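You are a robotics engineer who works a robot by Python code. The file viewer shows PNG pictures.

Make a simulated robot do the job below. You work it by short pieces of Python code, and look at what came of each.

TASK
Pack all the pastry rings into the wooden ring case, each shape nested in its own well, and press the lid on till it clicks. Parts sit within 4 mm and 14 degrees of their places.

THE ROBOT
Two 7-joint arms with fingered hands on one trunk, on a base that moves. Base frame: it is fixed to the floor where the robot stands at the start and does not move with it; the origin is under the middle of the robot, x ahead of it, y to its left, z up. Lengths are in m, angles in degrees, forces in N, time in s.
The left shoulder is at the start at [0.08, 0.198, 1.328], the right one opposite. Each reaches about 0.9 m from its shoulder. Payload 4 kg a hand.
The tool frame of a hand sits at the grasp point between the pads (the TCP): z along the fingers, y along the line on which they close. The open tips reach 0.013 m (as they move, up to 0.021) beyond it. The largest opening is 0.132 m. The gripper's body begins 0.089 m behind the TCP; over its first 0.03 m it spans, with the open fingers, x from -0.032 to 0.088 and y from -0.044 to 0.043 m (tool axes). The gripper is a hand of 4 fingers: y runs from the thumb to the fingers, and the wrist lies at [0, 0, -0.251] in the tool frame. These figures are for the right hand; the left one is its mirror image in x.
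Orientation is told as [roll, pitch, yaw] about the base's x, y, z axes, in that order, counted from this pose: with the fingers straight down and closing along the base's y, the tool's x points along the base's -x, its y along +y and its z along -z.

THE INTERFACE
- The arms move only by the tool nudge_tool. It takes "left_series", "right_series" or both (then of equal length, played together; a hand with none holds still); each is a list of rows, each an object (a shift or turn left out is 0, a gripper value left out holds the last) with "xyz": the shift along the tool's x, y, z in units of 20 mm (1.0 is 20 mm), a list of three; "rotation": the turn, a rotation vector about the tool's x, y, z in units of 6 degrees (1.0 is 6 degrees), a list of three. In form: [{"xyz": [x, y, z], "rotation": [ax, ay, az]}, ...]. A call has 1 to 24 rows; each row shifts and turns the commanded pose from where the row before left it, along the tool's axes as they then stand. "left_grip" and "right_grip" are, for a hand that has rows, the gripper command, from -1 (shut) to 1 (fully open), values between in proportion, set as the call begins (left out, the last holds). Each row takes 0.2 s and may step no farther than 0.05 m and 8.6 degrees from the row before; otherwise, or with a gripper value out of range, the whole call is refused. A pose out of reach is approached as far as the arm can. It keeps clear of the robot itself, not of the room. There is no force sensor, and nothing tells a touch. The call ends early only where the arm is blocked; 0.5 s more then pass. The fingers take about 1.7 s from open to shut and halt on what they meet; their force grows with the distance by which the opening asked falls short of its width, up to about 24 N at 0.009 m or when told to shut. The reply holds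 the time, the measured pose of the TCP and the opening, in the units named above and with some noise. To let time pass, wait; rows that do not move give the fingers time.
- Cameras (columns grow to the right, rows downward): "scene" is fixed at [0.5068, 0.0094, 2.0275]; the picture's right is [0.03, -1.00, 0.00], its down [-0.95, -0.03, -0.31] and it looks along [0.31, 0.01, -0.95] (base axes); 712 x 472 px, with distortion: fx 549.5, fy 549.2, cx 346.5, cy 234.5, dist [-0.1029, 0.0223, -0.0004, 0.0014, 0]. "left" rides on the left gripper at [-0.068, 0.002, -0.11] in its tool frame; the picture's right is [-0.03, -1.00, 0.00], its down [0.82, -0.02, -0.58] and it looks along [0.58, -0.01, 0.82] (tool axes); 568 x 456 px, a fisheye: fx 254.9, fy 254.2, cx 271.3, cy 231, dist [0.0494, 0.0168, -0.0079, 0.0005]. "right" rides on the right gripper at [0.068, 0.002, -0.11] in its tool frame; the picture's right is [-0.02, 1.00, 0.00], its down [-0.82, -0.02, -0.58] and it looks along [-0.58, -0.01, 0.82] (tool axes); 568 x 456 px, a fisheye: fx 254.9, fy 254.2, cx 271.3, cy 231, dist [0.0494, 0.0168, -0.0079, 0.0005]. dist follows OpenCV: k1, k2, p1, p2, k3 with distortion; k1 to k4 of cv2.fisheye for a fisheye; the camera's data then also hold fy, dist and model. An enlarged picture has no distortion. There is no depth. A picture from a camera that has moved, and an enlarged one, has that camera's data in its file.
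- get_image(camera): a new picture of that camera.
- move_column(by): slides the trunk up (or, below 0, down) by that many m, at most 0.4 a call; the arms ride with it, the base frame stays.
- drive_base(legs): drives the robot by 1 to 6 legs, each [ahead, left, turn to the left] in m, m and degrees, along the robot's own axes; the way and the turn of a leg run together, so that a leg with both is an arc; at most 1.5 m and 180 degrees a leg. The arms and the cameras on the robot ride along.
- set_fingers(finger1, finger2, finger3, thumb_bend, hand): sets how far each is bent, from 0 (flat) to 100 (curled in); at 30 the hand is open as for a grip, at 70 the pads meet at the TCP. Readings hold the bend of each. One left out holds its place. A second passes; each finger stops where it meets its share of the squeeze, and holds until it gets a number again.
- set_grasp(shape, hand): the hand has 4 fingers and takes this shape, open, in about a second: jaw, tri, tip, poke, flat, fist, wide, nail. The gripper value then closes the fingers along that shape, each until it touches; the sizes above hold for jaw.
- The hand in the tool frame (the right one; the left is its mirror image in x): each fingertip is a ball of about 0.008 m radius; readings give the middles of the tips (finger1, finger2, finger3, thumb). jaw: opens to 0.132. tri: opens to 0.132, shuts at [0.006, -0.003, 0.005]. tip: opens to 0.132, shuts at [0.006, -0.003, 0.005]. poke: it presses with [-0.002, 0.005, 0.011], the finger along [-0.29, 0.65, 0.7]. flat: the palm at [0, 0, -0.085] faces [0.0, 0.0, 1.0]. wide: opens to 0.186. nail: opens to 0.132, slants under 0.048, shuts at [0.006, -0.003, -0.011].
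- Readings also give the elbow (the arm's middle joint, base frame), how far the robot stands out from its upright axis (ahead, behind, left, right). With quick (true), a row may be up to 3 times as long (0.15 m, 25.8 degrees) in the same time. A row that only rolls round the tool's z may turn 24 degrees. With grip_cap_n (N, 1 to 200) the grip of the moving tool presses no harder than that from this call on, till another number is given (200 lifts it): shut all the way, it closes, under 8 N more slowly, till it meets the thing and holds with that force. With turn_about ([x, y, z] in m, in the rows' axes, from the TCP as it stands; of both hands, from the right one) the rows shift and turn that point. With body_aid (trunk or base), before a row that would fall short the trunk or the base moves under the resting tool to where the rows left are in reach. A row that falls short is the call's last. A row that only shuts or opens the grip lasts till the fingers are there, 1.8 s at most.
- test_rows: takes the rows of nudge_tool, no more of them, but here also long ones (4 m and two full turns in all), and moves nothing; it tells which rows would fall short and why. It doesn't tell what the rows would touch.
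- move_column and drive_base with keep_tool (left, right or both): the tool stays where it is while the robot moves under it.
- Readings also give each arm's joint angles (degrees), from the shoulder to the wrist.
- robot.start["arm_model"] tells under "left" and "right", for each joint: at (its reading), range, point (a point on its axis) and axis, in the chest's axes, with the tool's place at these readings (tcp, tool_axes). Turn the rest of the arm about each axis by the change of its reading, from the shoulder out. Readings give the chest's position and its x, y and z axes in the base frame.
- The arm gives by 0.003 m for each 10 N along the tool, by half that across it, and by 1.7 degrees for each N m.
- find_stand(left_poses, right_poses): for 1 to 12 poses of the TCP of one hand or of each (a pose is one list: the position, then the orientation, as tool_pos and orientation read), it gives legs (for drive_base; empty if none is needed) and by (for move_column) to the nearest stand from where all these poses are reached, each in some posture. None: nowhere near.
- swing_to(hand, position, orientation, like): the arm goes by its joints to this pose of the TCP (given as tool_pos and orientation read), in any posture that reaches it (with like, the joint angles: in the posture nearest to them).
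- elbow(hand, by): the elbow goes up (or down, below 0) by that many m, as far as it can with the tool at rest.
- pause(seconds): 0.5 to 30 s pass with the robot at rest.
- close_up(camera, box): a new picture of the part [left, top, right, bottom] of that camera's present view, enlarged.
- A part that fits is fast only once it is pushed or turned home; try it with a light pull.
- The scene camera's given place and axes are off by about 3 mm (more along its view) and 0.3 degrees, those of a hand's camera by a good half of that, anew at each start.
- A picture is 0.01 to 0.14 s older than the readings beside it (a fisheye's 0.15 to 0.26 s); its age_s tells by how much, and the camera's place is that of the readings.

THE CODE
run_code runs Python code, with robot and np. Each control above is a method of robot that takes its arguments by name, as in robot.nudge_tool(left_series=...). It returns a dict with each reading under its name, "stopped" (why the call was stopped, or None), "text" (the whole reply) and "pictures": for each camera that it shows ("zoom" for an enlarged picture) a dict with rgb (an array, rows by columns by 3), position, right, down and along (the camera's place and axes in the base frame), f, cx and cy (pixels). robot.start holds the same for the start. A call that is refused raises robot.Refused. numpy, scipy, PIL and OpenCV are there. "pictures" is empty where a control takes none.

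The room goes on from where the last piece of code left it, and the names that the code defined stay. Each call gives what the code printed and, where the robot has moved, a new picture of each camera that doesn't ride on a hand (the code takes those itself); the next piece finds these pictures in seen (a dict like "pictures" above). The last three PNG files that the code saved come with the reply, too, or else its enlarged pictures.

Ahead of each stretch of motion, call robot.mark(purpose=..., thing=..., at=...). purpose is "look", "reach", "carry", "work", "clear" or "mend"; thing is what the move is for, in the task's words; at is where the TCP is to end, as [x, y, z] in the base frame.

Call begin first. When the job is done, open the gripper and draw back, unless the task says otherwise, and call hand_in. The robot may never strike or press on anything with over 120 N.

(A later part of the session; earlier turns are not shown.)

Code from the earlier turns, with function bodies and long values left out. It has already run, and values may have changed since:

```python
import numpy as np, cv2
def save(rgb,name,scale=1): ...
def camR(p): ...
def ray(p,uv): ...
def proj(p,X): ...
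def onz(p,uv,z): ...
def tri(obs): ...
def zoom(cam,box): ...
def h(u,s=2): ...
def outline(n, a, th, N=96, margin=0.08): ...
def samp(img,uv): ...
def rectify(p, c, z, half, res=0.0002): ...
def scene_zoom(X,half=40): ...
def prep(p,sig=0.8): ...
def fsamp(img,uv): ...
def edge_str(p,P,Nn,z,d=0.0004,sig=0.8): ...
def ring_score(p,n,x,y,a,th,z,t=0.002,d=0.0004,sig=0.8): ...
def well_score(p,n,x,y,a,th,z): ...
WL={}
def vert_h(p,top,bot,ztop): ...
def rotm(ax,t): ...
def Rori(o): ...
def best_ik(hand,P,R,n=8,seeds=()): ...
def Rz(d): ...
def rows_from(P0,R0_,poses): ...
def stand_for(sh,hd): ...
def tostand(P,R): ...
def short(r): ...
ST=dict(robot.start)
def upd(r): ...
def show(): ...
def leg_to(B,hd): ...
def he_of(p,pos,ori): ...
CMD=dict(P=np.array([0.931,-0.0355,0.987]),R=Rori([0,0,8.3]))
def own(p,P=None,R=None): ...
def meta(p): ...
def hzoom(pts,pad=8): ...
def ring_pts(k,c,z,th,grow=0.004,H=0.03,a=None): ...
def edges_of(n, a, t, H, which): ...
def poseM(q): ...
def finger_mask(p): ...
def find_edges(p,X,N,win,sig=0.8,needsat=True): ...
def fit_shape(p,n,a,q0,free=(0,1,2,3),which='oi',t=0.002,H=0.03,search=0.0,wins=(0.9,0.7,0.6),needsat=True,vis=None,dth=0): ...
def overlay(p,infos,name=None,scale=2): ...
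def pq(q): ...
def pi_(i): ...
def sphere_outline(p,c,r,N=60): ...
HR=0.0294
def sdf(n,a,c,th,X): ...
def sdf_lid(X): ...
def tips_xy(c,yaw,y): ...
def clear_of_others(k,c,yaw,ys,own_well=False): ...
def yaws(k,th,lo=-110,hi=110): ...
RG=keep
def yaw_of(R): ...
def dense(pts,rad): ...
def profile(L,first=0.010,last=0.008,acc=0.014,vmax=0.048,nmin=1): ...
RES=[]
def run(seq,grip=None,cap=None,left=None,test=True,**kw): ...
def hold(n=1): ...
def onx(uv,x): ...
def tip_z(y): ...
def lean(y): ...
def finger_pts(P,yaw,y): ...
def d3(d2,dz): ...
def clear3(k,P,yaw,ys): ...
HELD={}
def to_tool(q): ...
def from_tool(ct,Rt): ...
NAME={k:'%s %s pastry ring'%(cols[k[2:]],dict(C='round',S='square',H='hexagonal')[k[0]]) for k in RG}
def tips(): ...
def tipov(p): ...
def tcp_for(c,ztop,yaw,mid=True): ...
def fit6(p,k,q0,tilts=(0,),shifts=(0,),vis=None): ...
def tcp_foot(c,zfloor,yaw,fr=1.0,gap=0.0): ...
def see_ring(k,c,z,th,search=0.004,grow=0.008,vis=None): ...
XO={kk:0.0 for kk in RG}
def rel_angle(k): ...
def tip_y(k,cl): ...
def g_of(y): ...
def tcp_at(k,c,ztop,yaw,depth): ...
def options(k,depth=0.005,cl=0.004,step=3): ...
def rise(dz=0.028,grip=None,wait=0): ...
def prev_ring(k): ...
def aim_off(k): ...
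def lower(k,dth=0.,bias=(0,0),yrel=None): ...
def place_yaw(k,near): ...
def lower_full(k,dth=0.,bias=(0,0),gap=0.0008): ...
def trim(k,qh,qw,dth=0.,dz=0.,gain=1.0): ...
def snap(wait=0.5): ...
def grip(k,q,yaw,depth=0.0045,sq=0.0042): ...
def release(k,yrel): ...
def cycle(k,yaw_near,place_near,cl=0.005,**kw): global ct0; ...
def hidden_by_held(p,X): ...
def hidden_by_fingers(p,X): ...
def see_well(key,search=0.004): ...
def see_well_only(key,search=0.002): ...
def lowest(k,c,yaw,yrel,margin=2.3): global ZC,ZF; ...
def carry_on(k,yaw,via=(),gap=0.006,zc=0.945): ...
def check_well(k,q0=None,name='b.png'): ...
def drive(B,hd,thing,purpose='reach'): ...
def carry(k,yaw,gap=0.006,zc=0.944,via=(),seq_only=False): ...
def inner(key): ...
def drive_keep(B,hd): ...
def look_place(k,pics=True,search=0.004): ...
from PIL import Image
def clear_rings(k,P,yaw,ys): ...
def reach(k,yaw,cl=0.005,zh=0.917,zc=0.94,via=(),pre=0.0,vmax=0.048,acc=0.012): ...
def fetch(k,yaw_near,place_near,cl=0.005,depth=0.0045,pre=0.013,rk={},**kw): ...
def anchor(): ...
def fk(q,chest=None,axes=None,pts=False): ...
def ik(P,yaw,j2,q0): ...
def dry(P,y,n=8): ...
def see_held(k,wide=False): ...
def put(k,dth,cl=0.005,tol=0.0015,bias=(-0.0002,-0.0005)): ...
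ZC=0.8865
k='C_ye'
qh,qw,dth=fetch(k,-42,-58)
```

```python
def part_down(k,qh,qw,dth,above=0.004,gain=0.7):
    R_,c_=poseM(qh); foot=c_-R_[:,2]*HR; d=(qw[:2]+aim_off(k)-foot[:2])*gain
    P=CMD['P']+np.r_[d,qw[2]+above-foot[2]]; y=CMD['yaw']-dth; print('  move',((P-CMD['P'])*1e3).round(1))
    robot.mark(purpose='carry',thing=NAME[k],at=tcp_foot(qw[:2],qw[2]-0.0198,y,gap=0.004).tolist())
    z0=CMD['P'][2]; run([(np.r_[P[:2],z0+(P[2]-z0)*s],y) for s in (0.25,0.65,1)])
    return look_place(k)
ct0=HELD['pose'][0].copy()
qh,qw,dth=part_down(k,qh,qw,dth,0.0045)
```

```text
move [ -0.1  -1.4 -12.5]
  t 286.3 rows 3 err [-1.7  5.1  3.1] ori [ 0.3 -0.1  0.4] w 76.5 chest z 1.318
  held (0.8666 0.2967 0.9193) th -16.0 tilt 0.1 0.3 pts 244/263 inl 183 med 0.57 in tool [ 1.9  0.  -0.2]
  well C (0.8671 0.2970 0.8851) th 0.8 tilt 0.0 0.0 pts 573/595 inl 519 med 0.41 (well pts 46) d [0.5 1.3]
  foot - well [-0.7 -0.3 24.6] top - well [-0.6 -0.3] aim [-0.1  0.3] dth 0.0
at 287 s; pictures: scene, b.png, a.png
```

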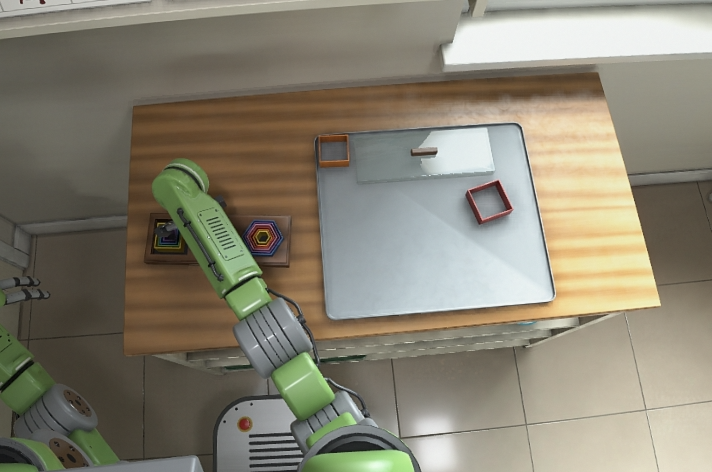

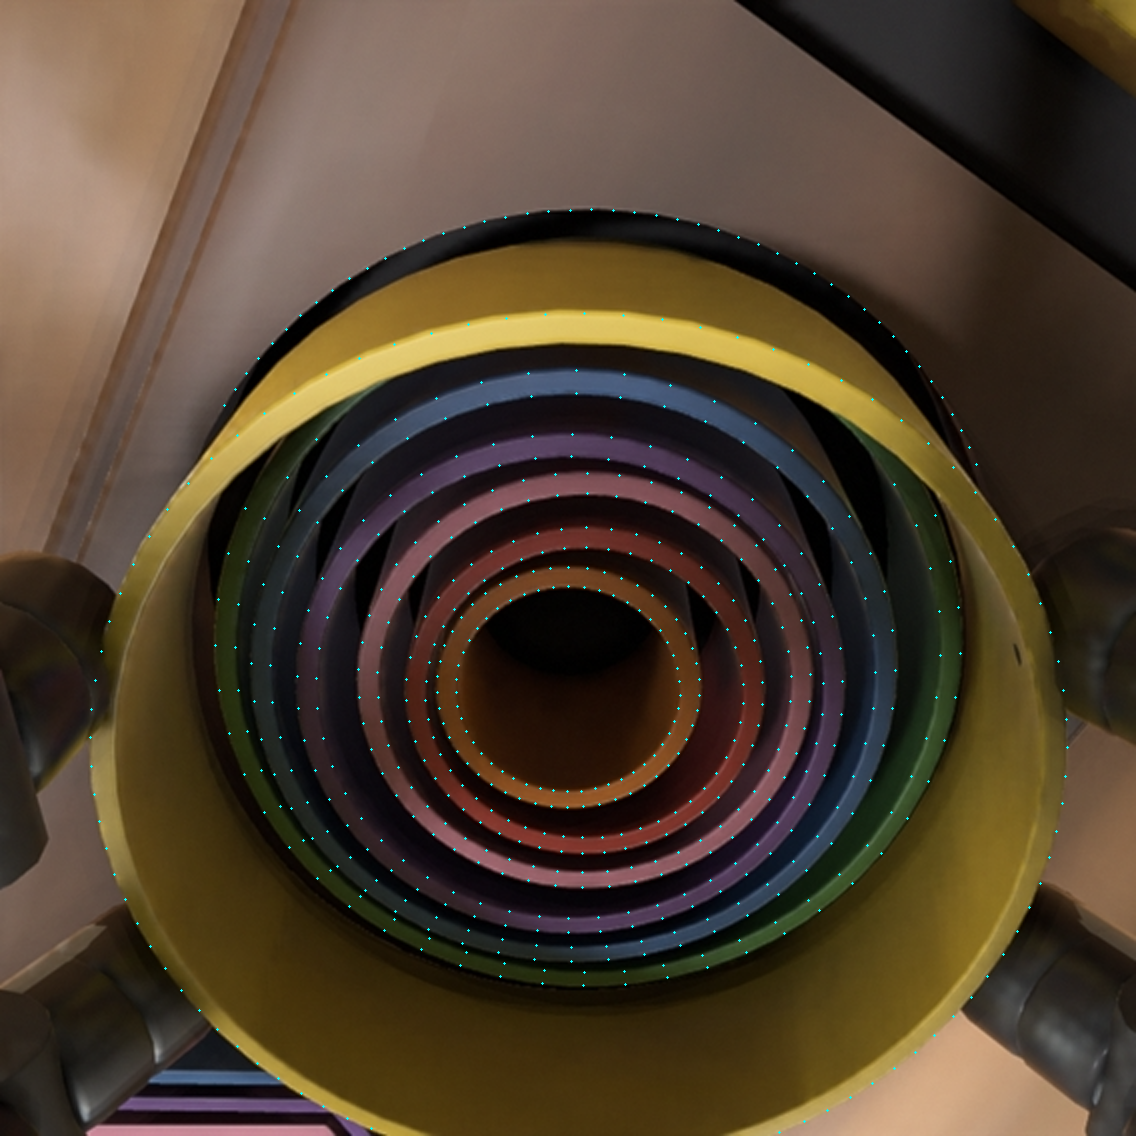

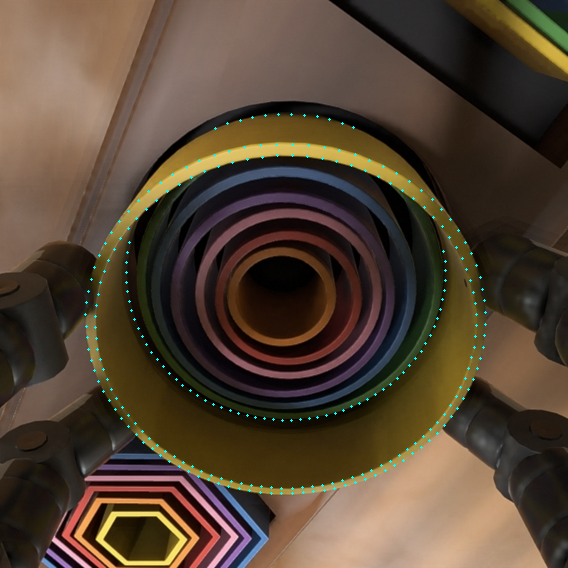

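```python
WL['C']['z']=0.8858
put(k,dth,cl=0.004,bias=(-0.0002,-0.0001),tol=0.002)
```

```text
move [  0.3   0.5 -18.6] drop 5.0 (np.float64(2.3), 'case')
  t 287.9 rows 4 err [-1.6  5.1  2.7] ori [0.3 0.  0.4] w 76.5 chest z 1.318
  held (0.8669 0.2969 0.9001) th -16.0 tilt -0.5 -0.3 pts 219/263 inl 166 med 0.37 in tool [ 1.7 -0.1  0.4]
  well C (0.8673 0.2971 0.8860) th 0.8 tilt 0.0 0.0 pts 611/614 inl 565 med 0.46 (well pts 47) d [0.2 0.1]
  foot - well [-0.3 -0.4  4.5] top - well [-0.4 -0.1] aim [-0.1  0.3] dth 0.0
  t 289.6 rows 1 err [-1.7  5.2  2.6] ori [0.3 0.  0.4] w 86.9 chest z 1.318
  tips [[18.2, 52.3, 5.3], [-18.1, 52.3, 5.7], [-17.2, -53.1, 4.8], [18.2, -51.9, 4.9]] [43.0, 43.0, 43.0, 44.0] 289.6
  well C (0.8673 0.2971 0.8861) th 0.8 tilt 0.0 0.0 pts 642/688 inl 580 med 0.47 (well pts 70) d [0. 0.]
    C_or off [-2.3  0.3] above case 9.6 dth 0.0 pts 190/192 inl 169 med 0.45
    C_rd off [-0.3  0.3] above case 9.5 dth 0.0 pts 192/192 inl 174 med 0.45
    C_pk off [-0.5  0.6] above case 9.5 dth 0.0 pts 192/192 inl 184 med 0.46
    C_pu off [-1.1 -1.4] above case 9.4 dth 0.0 pts 191/192 inl 183 med 0.43
    C_bl off [-1.2 -0.7] above case 9.3 dth 0.0 pts 191/192 inl 171 med 0.43
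    C_gr off [-0.5  1.2] above case 9.3 dth 0.0 pts 191/192 inl 175 med 0.42
    C_ye off [ 0.1 -0.4] above case 9.4 dth 0.0 pts 191/192 inl 164 med 0.54
    seated offs {'C_pk': [-0.5, 0.5], 'C_gr': [-0.5, 1.2], 'C_or': [-2.3, 0.2], 'C_ye': [0.1, -0.4], 'C_pu': [-1.1, -1.5], 'C_bl': [-1.2, -0.6], 'C_rd': [-0.3, 0.2]}
at 290 s; pictures: scene, a.png, b.png
```

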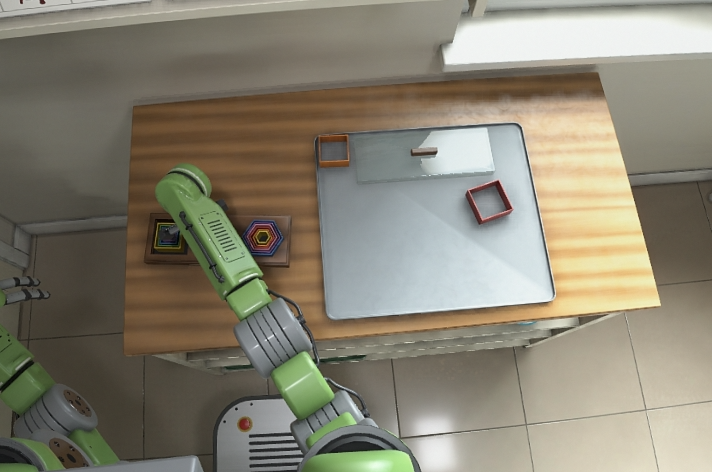

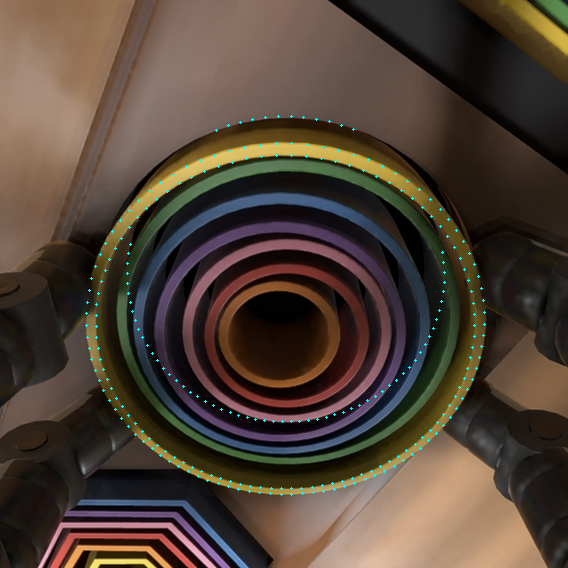

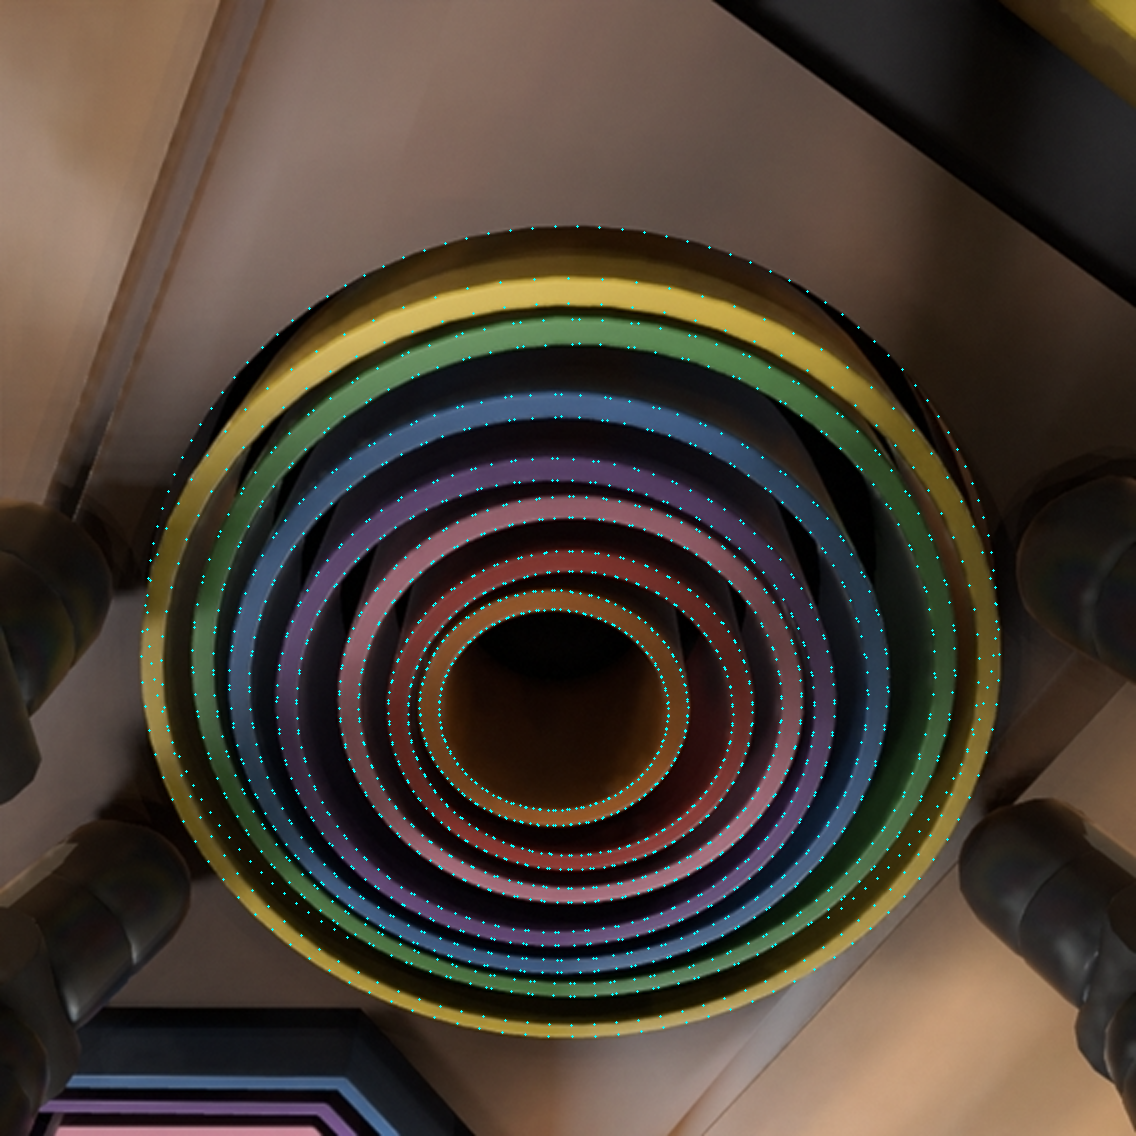

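```python
rise(0.036)
B=stand_for((0.50,-0.05),25); print(B)
robot.mark(purpose='reach',thing=NAME['S_or'],at=[1.086,0.051,0.894])
r=drive_keep(B,25); print(r['stopped'], np.round(np.mean(RES[-15:],0)*1e3,1))
```

```text
t 290.8 rows 4 err [-1.4  4.5  1. ] ori [ 0.3 -0.3  0.6] w 87.0 chest z 1.3179
[0.34653588 0.09690734]
  leg [-0.006, -0.082, 20.0]
  base [0.3455, 0.0972, 24.2] tool moved [ 1.7 -4.6  0. ] [-0.1  0.3 -0.9] err [ 0.3 -0.1  1. ]
  shoulder [ 0.497 -0.052]
t 294.3 tcp [0.8682, 0.2955, 0.9375] [0.2, 0.0, -58.3] w 0.087 chest [0.3477, 0.0995, 1.3194] q [-18.7, 8.6, 82.2, 5.8, 40.0, -118.5, 51.5]
None [-1.   4.6  1.8]
at 294 s; pictures: scene
```

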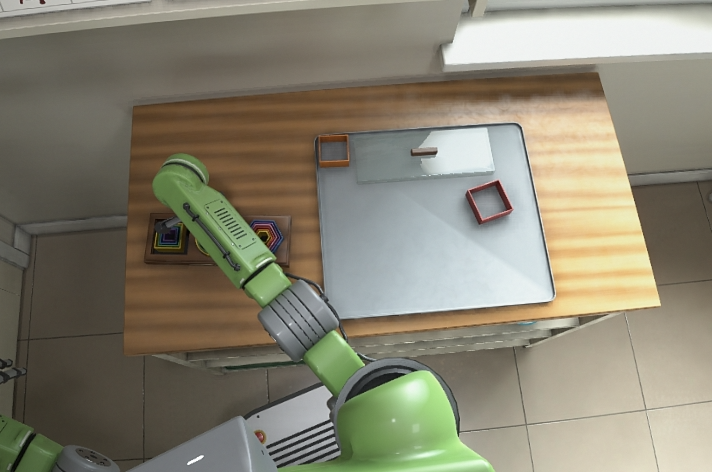

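```python
o=ST['right_orientation']; CMD['P']=np.array(ST['right_tool_pos'])-[-0.0005,0.0038,0.0012]; CMD['yaw']=o[2]-0.3; CMD['R']=Rori([0.1,0.1,CMD['yaw']])
k='S_or'; r_=RG[k]; yaw=min(yaws(k,r_['th'],-200,200),key=lambda y:abs(y+85))
p,q,inf=reach(k,yaw,cl=0.005,pre=0); overlay(p,[inf]+tipov(p),'c.png',scale=1); show()
z=robot.get_image(camera='right')['pictures']['right']; PIC_SOR=own(z); Image.fromarray(z['rgb']).resize((1136,912),Image.LANCZOS).save('b.png')
```

```text
t 297.6 rows 11 err [0.6 4.9 2.2] ori [0.3 0.1 0.5] w 76.2 chest z 1.3185
  ring S_or (1.0871 0.0481 0.8921) th 4.1 tilt 0.0 0.0 pts 192/192 inl 168 med 0.26 d [ 0.5 -2.9]
t 298.1 tcp [1.087, 0.0559, 0.9189] [0.3, 0.1, -84.9] w 0.0762 chest [0.3476, 0.0978, 1.3185] q [14.4, 45.0, 39.0, 4.0, 33.8, -106.3, 38.6]
at 298 s; pictures: scene, c.png, b.png
```

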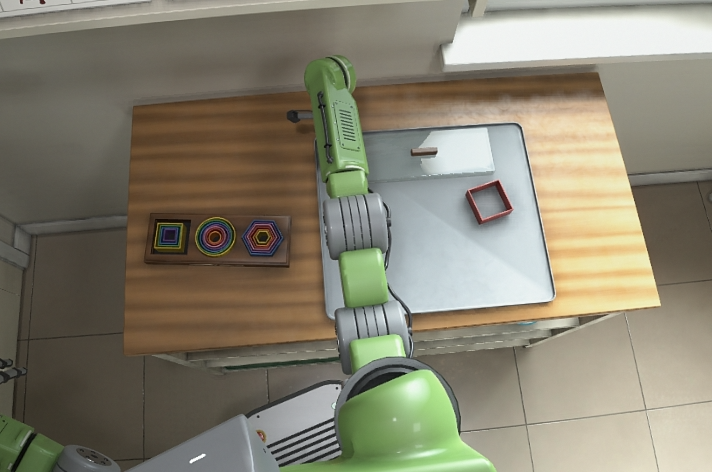

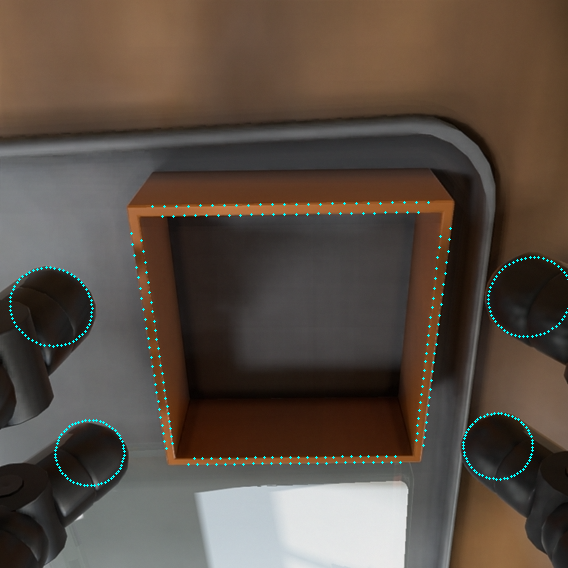

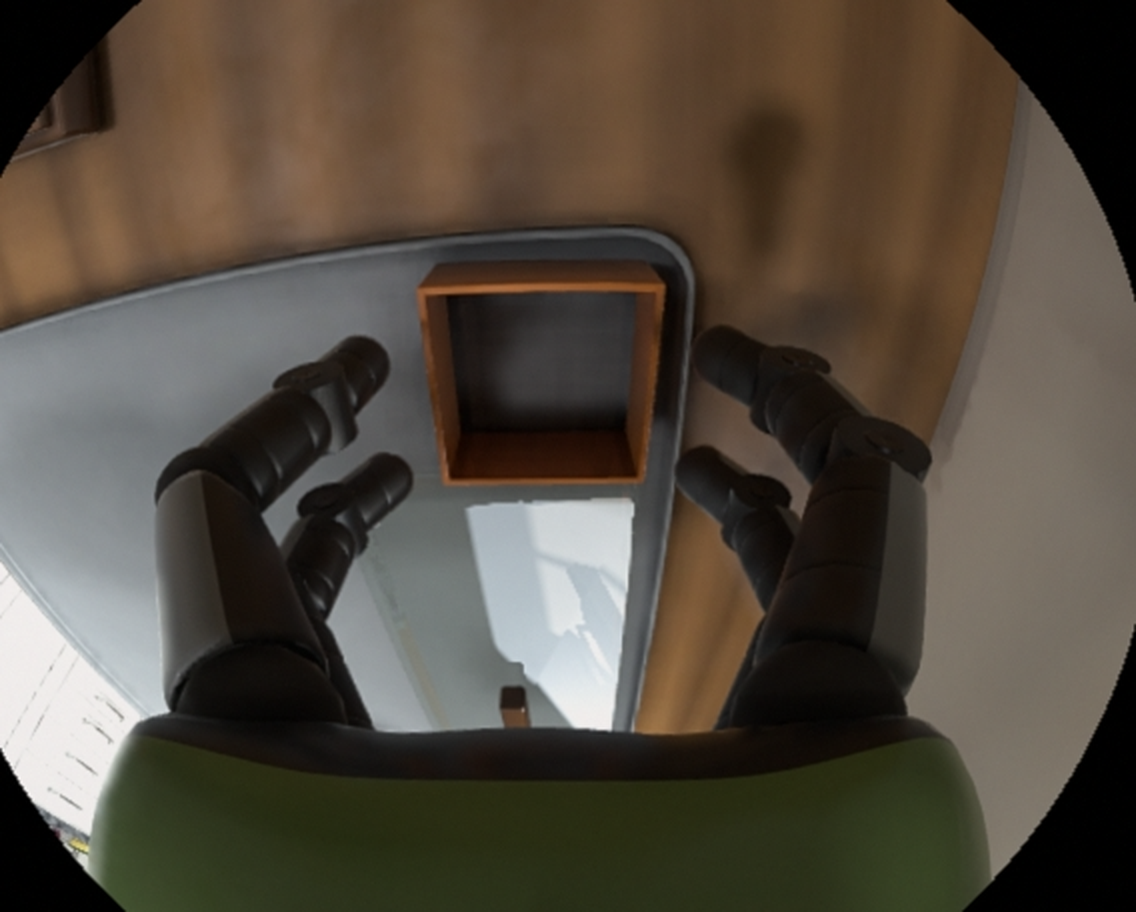

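```python
LP={}
LP['end1']=own(robot.close_up(camera='right',box=[185,225,345,353])['pictures']['zoom']); LP['knob1']=own(robot.close_up(camera='right',box=[210,300,310,380])['pictures']['zoom'])
LP['case_scene']=robot.close_up(camera='scene',box=[135,185,305,298])['pictures']['zoom']
Image.fromarray(LP['end1']['rgb']).save('d.png')
yaw+=np.degrees(q[3]-r_['th'])
p,qh,inf=grip(k,q,yaw,0.0045); overlay(p,[inf]+tipov(p),'c.png',scale=1)
ct=HELD['pose'][0]; assert inf['inl']>110 and abs(ct[1])<0.003 and abs(ct[0]-XO[k])<0.003 and -0.003<ct[2]<0.003 and np.degrees(np.hypot(*qh[4:6]))<3
LP['end2']=own(robot.close_up(camera='right',box=[170,240,350,384])['pictures']['zoom'])
carry(k,place_yaw(k,-90)); qh,qw,dth=look_place(k,search=0.006); show()
```

```text
clearance (np.float64(17.4), 'lid')
  t 299.3 rows 4 err [-1.1  5.5  1.5] ori [0.  0.1 0.6] w 76.2 chest z 1.3185
  t 300.6 rows 1 err [-1.   5.5  1.6] ori [0.1 0.1 0.6] w 63.2 chest z 1.3185
  tips [[17.9, 39.5, 5.4], [-17.6, 39.7, 4.7], [-18.3, -39.7, 5.6], [18.0, -40.0, 4.8]] [51.0, 51.0, 51.0, 51.0] 300.6
  want y 41.3
  held (1.0875 0.0472 0.8923) th 4.1 tilt -0.1 -0.2 pts 278/282 inl 214 med 0.43 in tool [-1.   0.4  0.3]
  t 304.8 rows 15 err [-2.5  6.6  2.7] ori [ 0.4 -0.1  0.4] w 63.0 chest z 1.3185
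  tips [[17.9, 39.5, 5.4], [-17.6, 39.7, 4.7], [-18.3, -39.7, 5.6], [18.0, -40.0, 4.8]] [51.0, 51.0, 51.0, 51.0] 304.8
  held (0.8657 0.4002 0.9312) th 0.6 tilt -0.1 0.1 pts 267/282 inl 176 med 0.54 in tool [-1.   0.3  0.3]
  well S (0.8669 0.3980 0.8865) th 0.4 tilt 0.0 0.0 pts 346/371 inl 297 med 0.50 (well pts 41) d [ 0.6 -1.2]
  foot - well [-1.2  2.2 35.1] top - well [-1.2  2.2] aim [-0.4  1. ] dth 0.1
t 305.3 tcp [0.8627, 0.4073, 0.9341] [0.4, -0.2, -89.0] w 0.063 chest [0.347, 0.1006, 1.3185] q [-27.1, 38.6, 50.4, 1.5, 35.1, -109.7, 85.9]
at 305 s; pictures: scene, c.png, b.png, a.png
```

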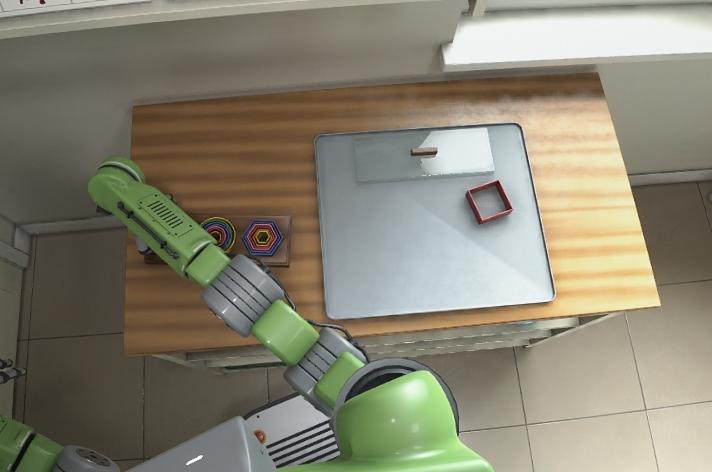

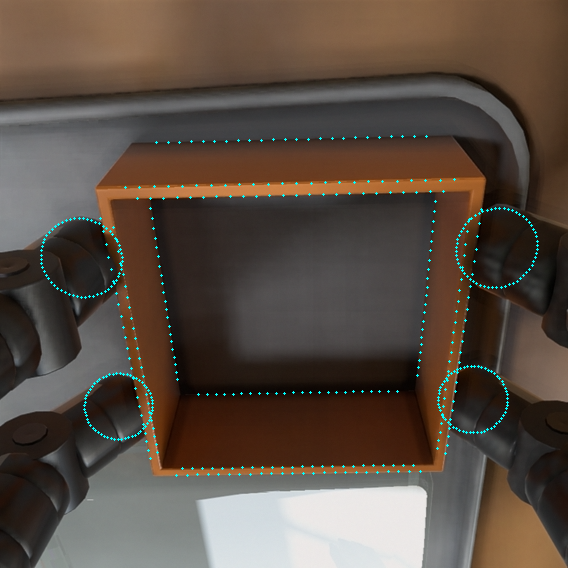

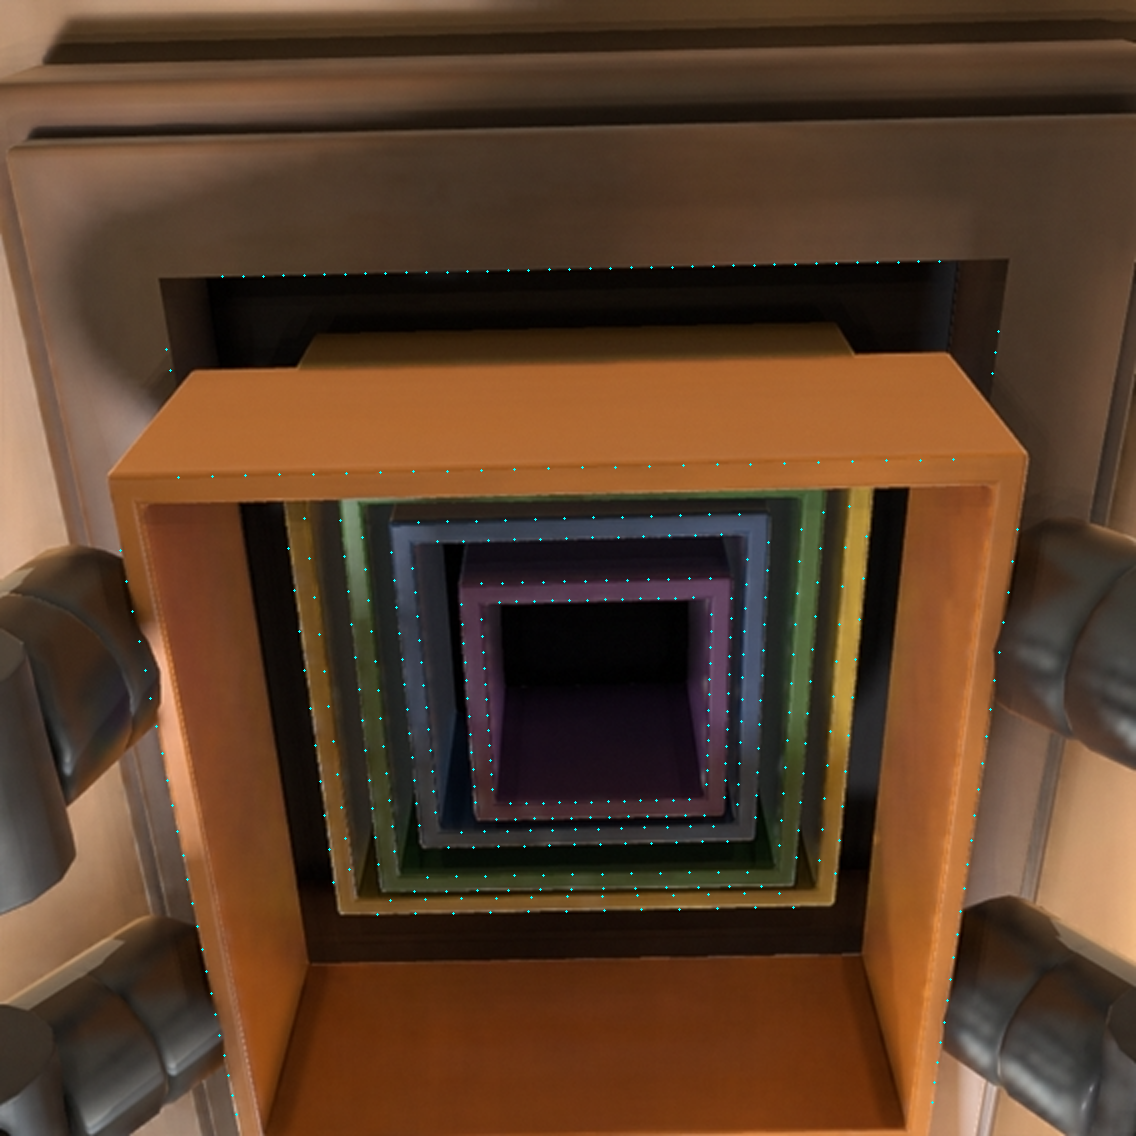

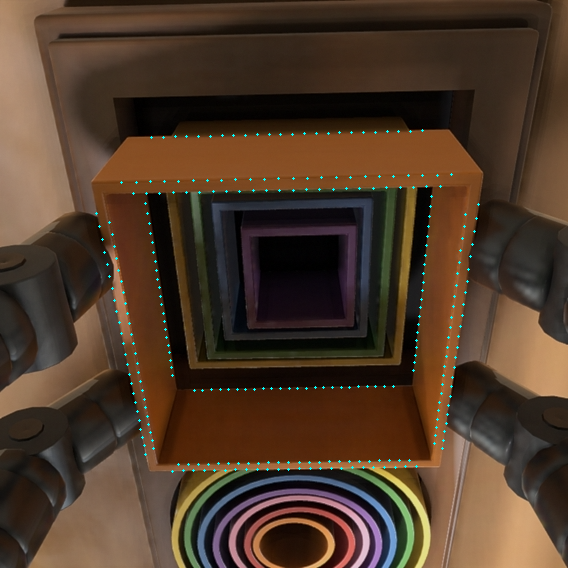

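```python
LP['caseL1']=own(robot.close_up(camera='right',box=[160,70,380,246])['pictures']['zoom']); LP['caseL1_well']=qw.copy()
ct0=HELD['pose'][0].copy(); put(k,dth,cl=0.004,bias=(-0.0003,0.0005))
LP['caseL2']=own(robot.close_up(camera='right',box=[130,40,410,264])['pictures']['zoom']); LP['caseL2_well']=np.r_[WL['S']['c'],WL['S']['z'],WL['S']['th']]
```

```text
move [  0.5  -0.7 -30.2] drop 4.8 (np.float64(2.4), 'case')
  t 306.5 rows 5 err [-1.2  1.4  2.7] ori [ 0.3 -0.1  0.6] w 63.0 chest z 1.3158
  held (0.8662 0.3996 0.9012) th 0.5 tilt 0.0 -0.2 pts 229/282 inl 183 med 0.31 in tool [-0.8  0.3  0.1]
  well S (0.8659 0.4007 0.8863) th 0.2 tilt 0.0 0.0 pts 419/425 inl 341 med 0.54 (well pts 64) d [-1.   2.7]
  foot - well [ 0.4 -1.   5.3] top - well [ 0.3 -1. ] aim [-0.4  1. ] dth 0.3
  t 308.2 rows 1 err [-1.2  1.5  2.8] ori [ 0.4 -0.1  0.5] w 74.1 chest z 1.3158
  tips [[17.8, 45.0, 5.4], [-18.8, 45.5, 5.3], [-18.0, -45.5, 5.0], [17.6, -45.2, 5.1]] [47.0, 48.0, 48.0, 48.0] 308.2
  well S (0.8659 0.4006 0.8861) th 0.4 tilt 0.0 0.0 pts 473/507 inl 381 med 0.55 (well pts 119) d [ 0.  -0.1]
    S_pu off [ 1.  -0.6] above case 9.3 dth 0.5 pts 188/192 inl 180 med 0.26
    S_bl off [-0.5  0.9] above case 9.2 dth 0.4 pts 191/192 inl 190 med 0.27
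    S_gr off [-0.4 -0.2] above case 9.1 dth -0.2 pts 192/192 inl 188 med 0.27
    S_ye off [-0.7  1.1] above case 9.0 dth 0.3 pts 191/192 inl 191 med 0.38
    S_or off [ 0.3 -1.3] above case 8.9 dth 0.2 pts 190/192 inl 153 med 0.45
    seated offs {'S_or': [0.3, -1.1], 'S_gr': [-0.4, -0.1], 'S_pu': [1.0, -0.6], 'S_ye': [-0.7, 1.4], 'S_bl': [-0.5, 1.0]}
at 308 s; pictures: scene, a.png, b.png
```

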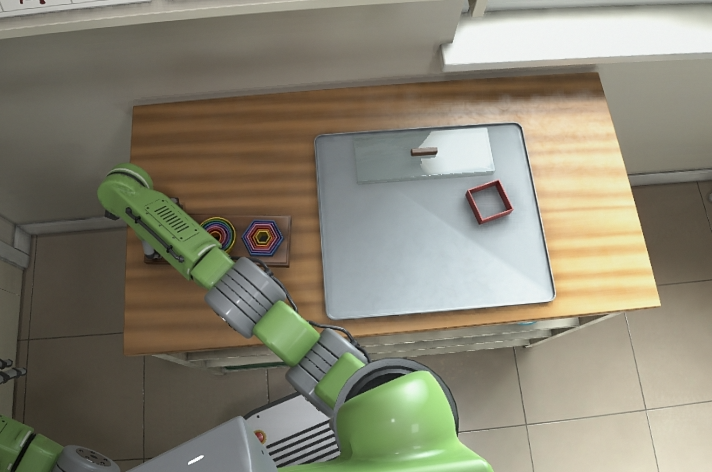

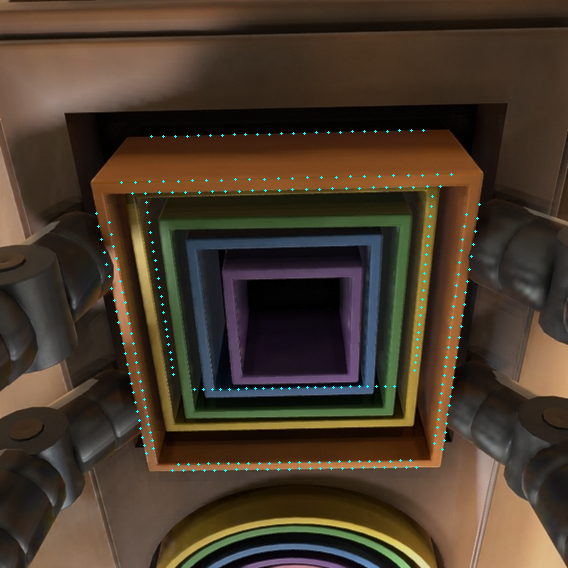

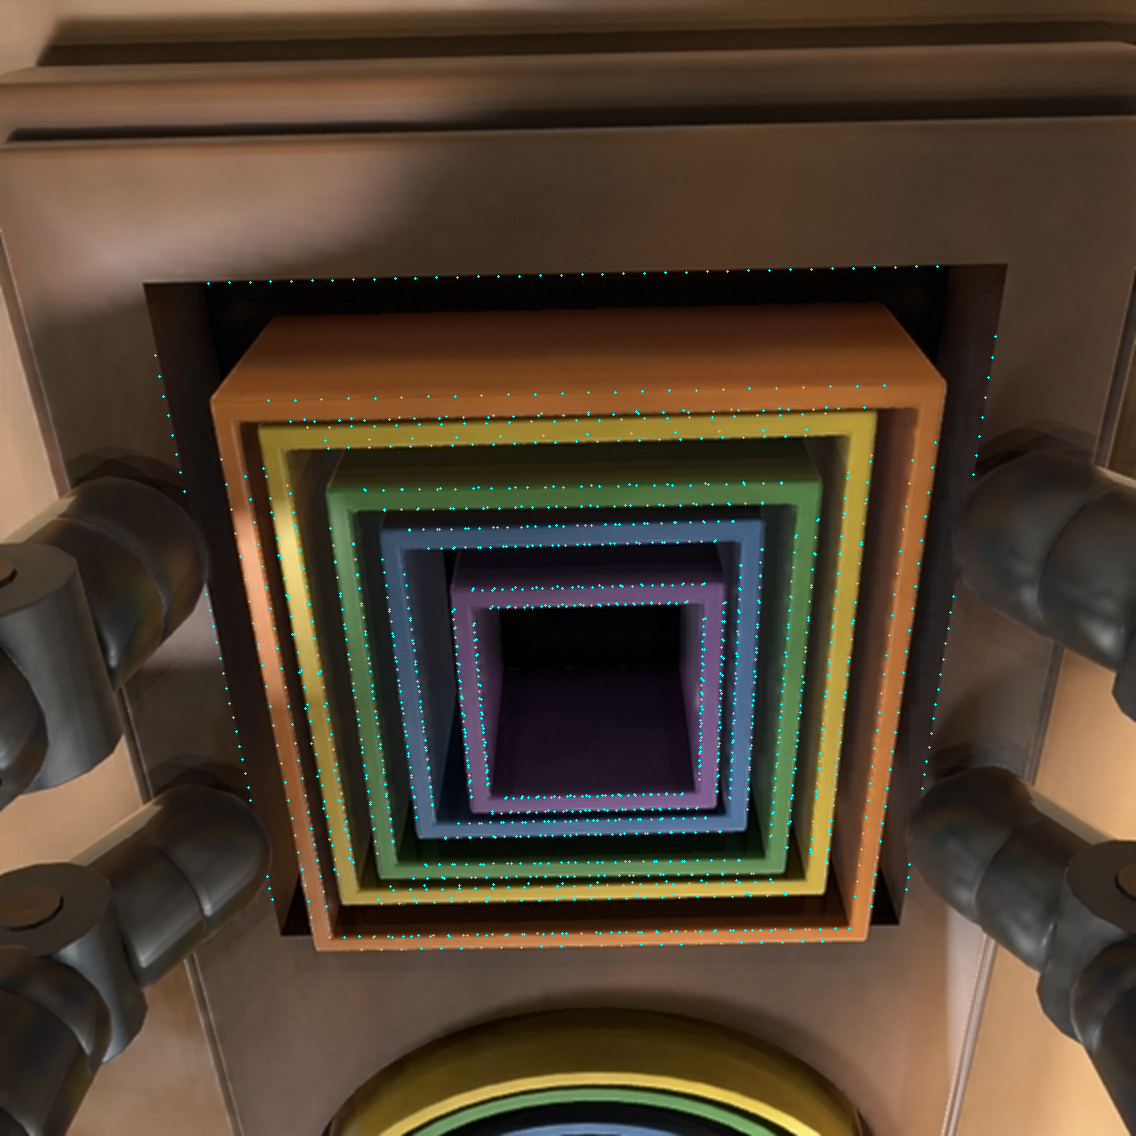

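```python
WL['S']['c']=np.array([0.8665,0.3985])
k='S_rd'
fetch(k,-68,None,rk=dict(via=[(0.965,0.04)])); show()
z=robot.get_image(camera='right')['pictures']['right']; LP['srd']=own(z); Image.fromarray(z['rgb']).resize((1136,912),Image.LANCZOS).save('d.png')
carry(k,place_yaw(k,-90),via=[(0.965,0.04)]); qh,qw,dth=look_place(k,search=0.005); show()
```

```text
t 313.4 rows 20 err [2.9 4.8 0.4] ori [0.3 0.1 0.4] w 82.8 chest z 1.3154
  ring S_rd (0.9700 -0.3070 0.8923) th 21.6 tilt 0.0 0.0 pts 192/192 inl 176 med 0.18 d [-2.3 -3.2]
  clearance (np.float64(14.9), 'lid')
  t 315.1 rows 4 err [2.1 2.9 1.3] ori [0.1 0.1 0.3] w 82.8 chest z 1.3154
  t 316.2 rows 1 err [2.  3.  1.4] ori [0.1 0.1 0.3] w 74.2 chest z 1.3154
  tips [[18.3, 43.8, 5.3], [-17.9, 43.8, 4.8], [-18.7, -44.8, 4.6], [19.1, -45.5, 5.8]] [48.0, 48.0, 47.0, 48.0] 316.2
  want y 46.3
  held (0.9695 -0.3062 0.8922) th 21.9 tilt 0.4 -0.1 pts 274/284 inl 242 med 0.26 in tool [ 1.  -0.2  0.6]
t 316.2 tcp [0.972, -0.304, 0.8942] [0.1, 0.1, -68.1] w 0.0742 chest [0.3476, 0.0977, 1.3154] q [52.9, 19.6, 59.9, 14.3, 38.3, -114.8, -12.4]
  t 321.3 rows 21 err [-2.6  2.4 -0.6] ori [0.1 0.  0.6] w 73.9 chest z 1.3158
  tips [[18.3, 43.8, 5.3], [-17.9, 43.8, 4.8], [-18.7, -44.8, 4.6], [19.1, -45.5, 5.8]] [48.0, 48.0, 48.0, 48.0] 321.3
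  held (0.8666 0.3979 0.9309) th 0.3 tilt -0.1 -0.0 pts 268/284 inl 217 med 0.38 in tool [ 0.8 -0.1  1. ]
  well S (0.8662 0.4000 0.8880) th 0.3 tilt 0.0 0.0 pts 453/461 inl 409 med 0.44 (well pts 36) d [-0.3  1.5]
  foot - well [ 0.4 -2.1 33.3] top - well [ 0.4 -2.1] aim [ 0.1 -0.3] dth -0.0
t 321.8 tcp [0.8641, 0.3997, 0.9314] [0.1, -0.1, -89.4] w 0.0739 chest [0.3474, 0.0998, 1.3158] q [-26.5, 37.3, 52.1, 1.5, 35.6, -110.5, 86.1]
at 322 s; pictures: scene, d.png, b.png, a.png
```

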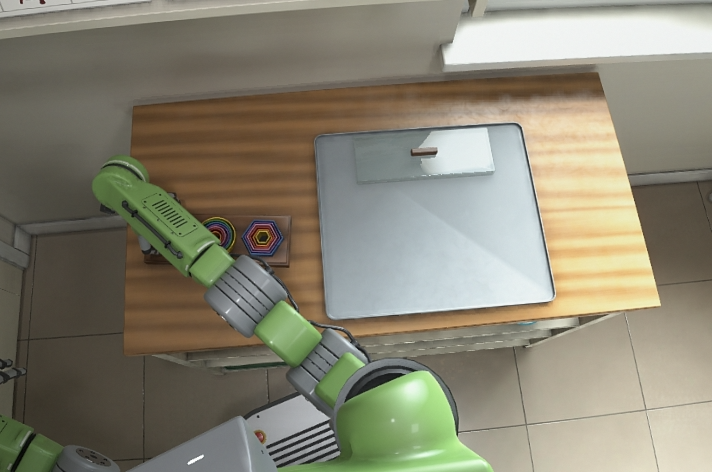

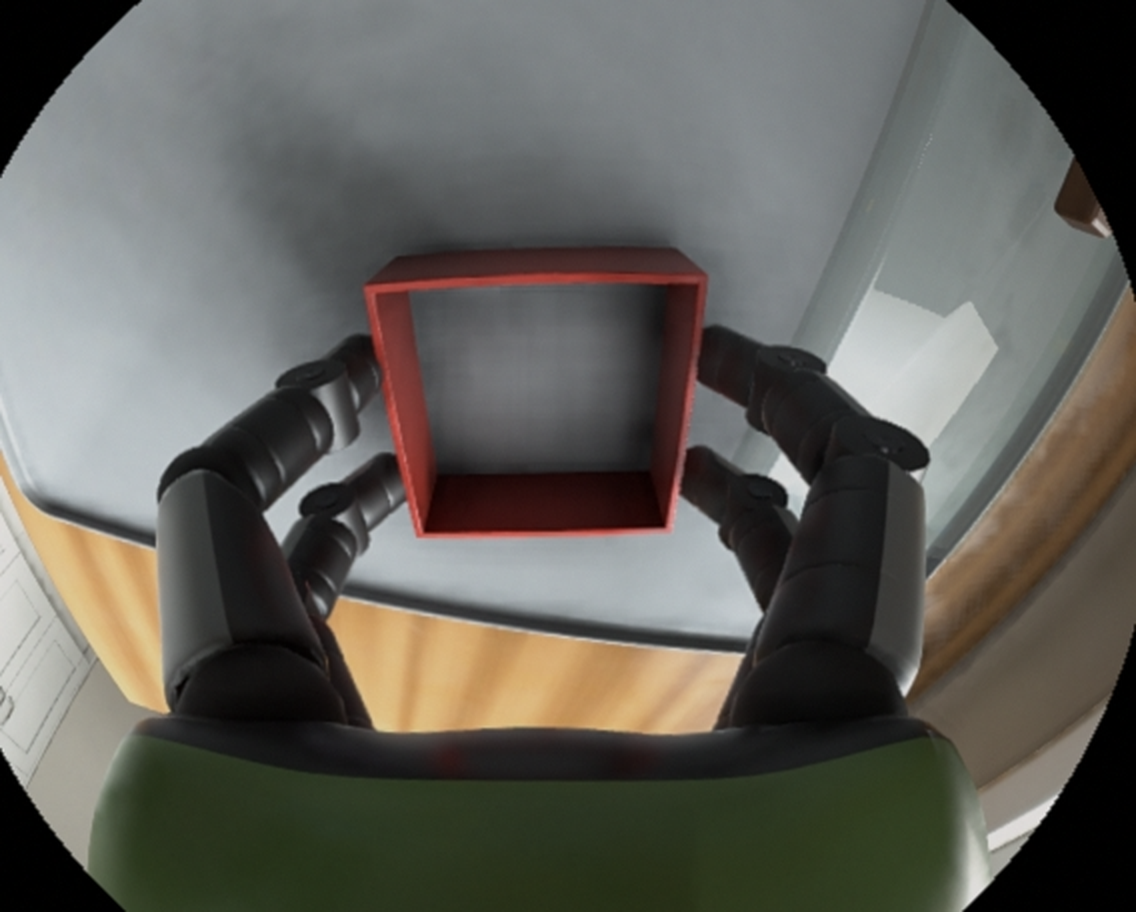

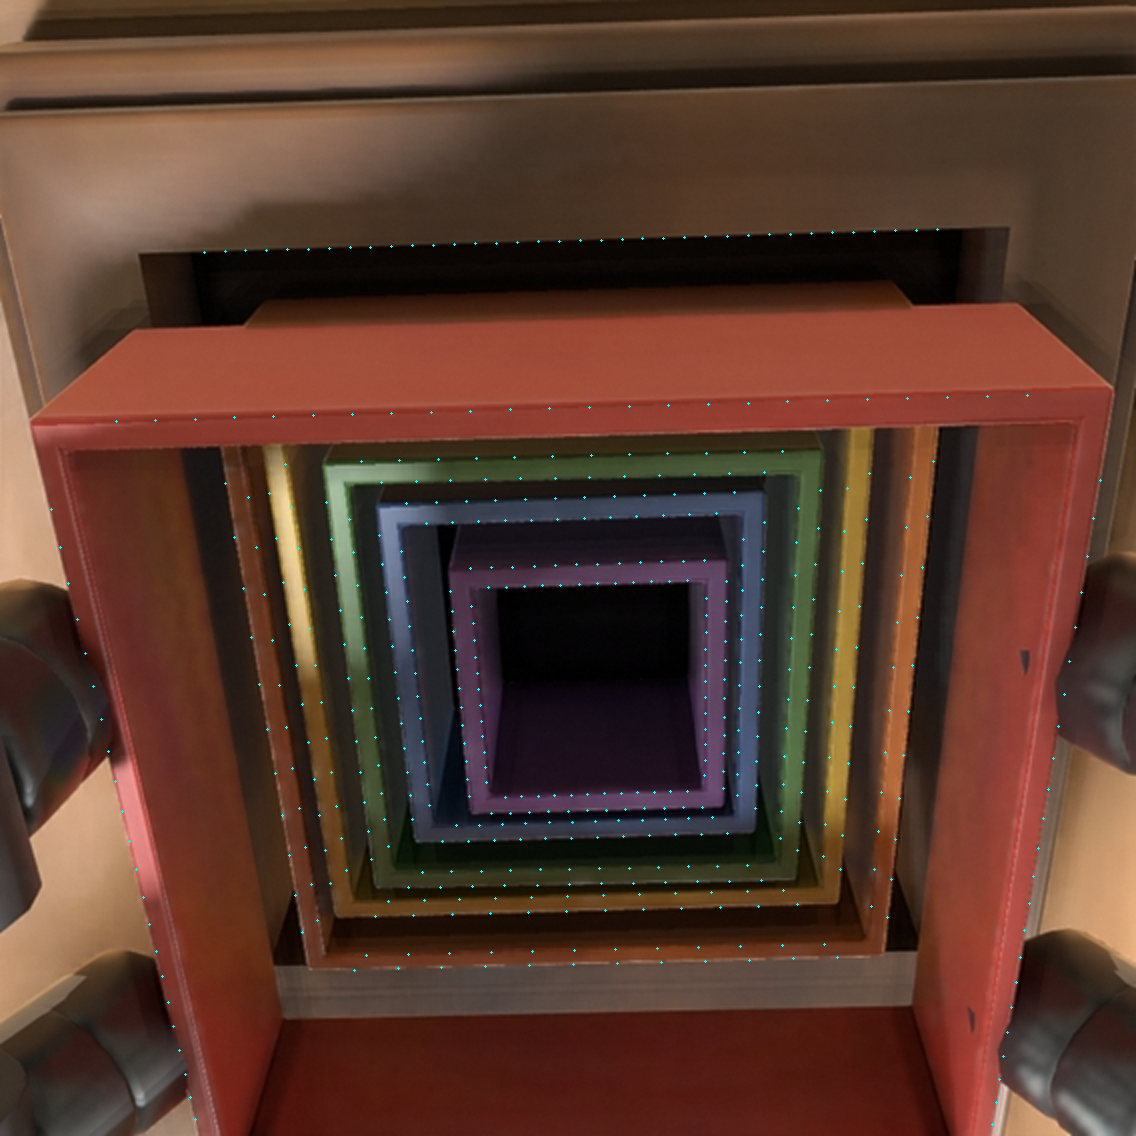

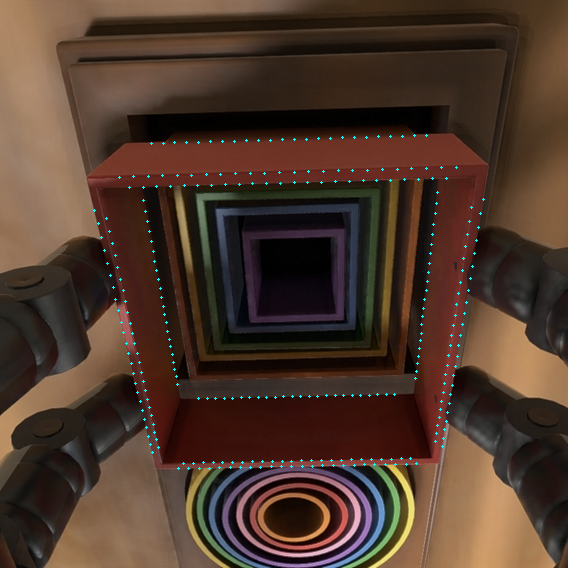

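```python
ct0=HELD['pose'][0].copy()
qh,qw,dth=part_down(k,qh,qw,dth,0.003,gain=0.6)
```

```text
move [ -0.2   1.1 -10.5]
  t 322.7 rows 3 err [-2.2  2.7  0.8] ori [ 0.  -0.1  0.5] w 73.9 chest z 1.3158
  held (0.8670 0.3994 0.9209) th -0.1 tilt -0.1 2.8 pts 216/284 inl 148 med 0.55 in tool [1.2 0.5 0.5]
  well S (0.8666 0.3995 0.8873) th 0.3 tilt 0.0 0.0 pts 476/480 inl 418 med 0.37 (well pts 36) d [ 0.4 -0.5]
  foot - well [-1.1 -0.1 24. ] top - well [ 0.4 -0.1] aim [ 0.1 -0.3] dth -0.4
at 323 s; pictures: scene, b.png, a.png
```

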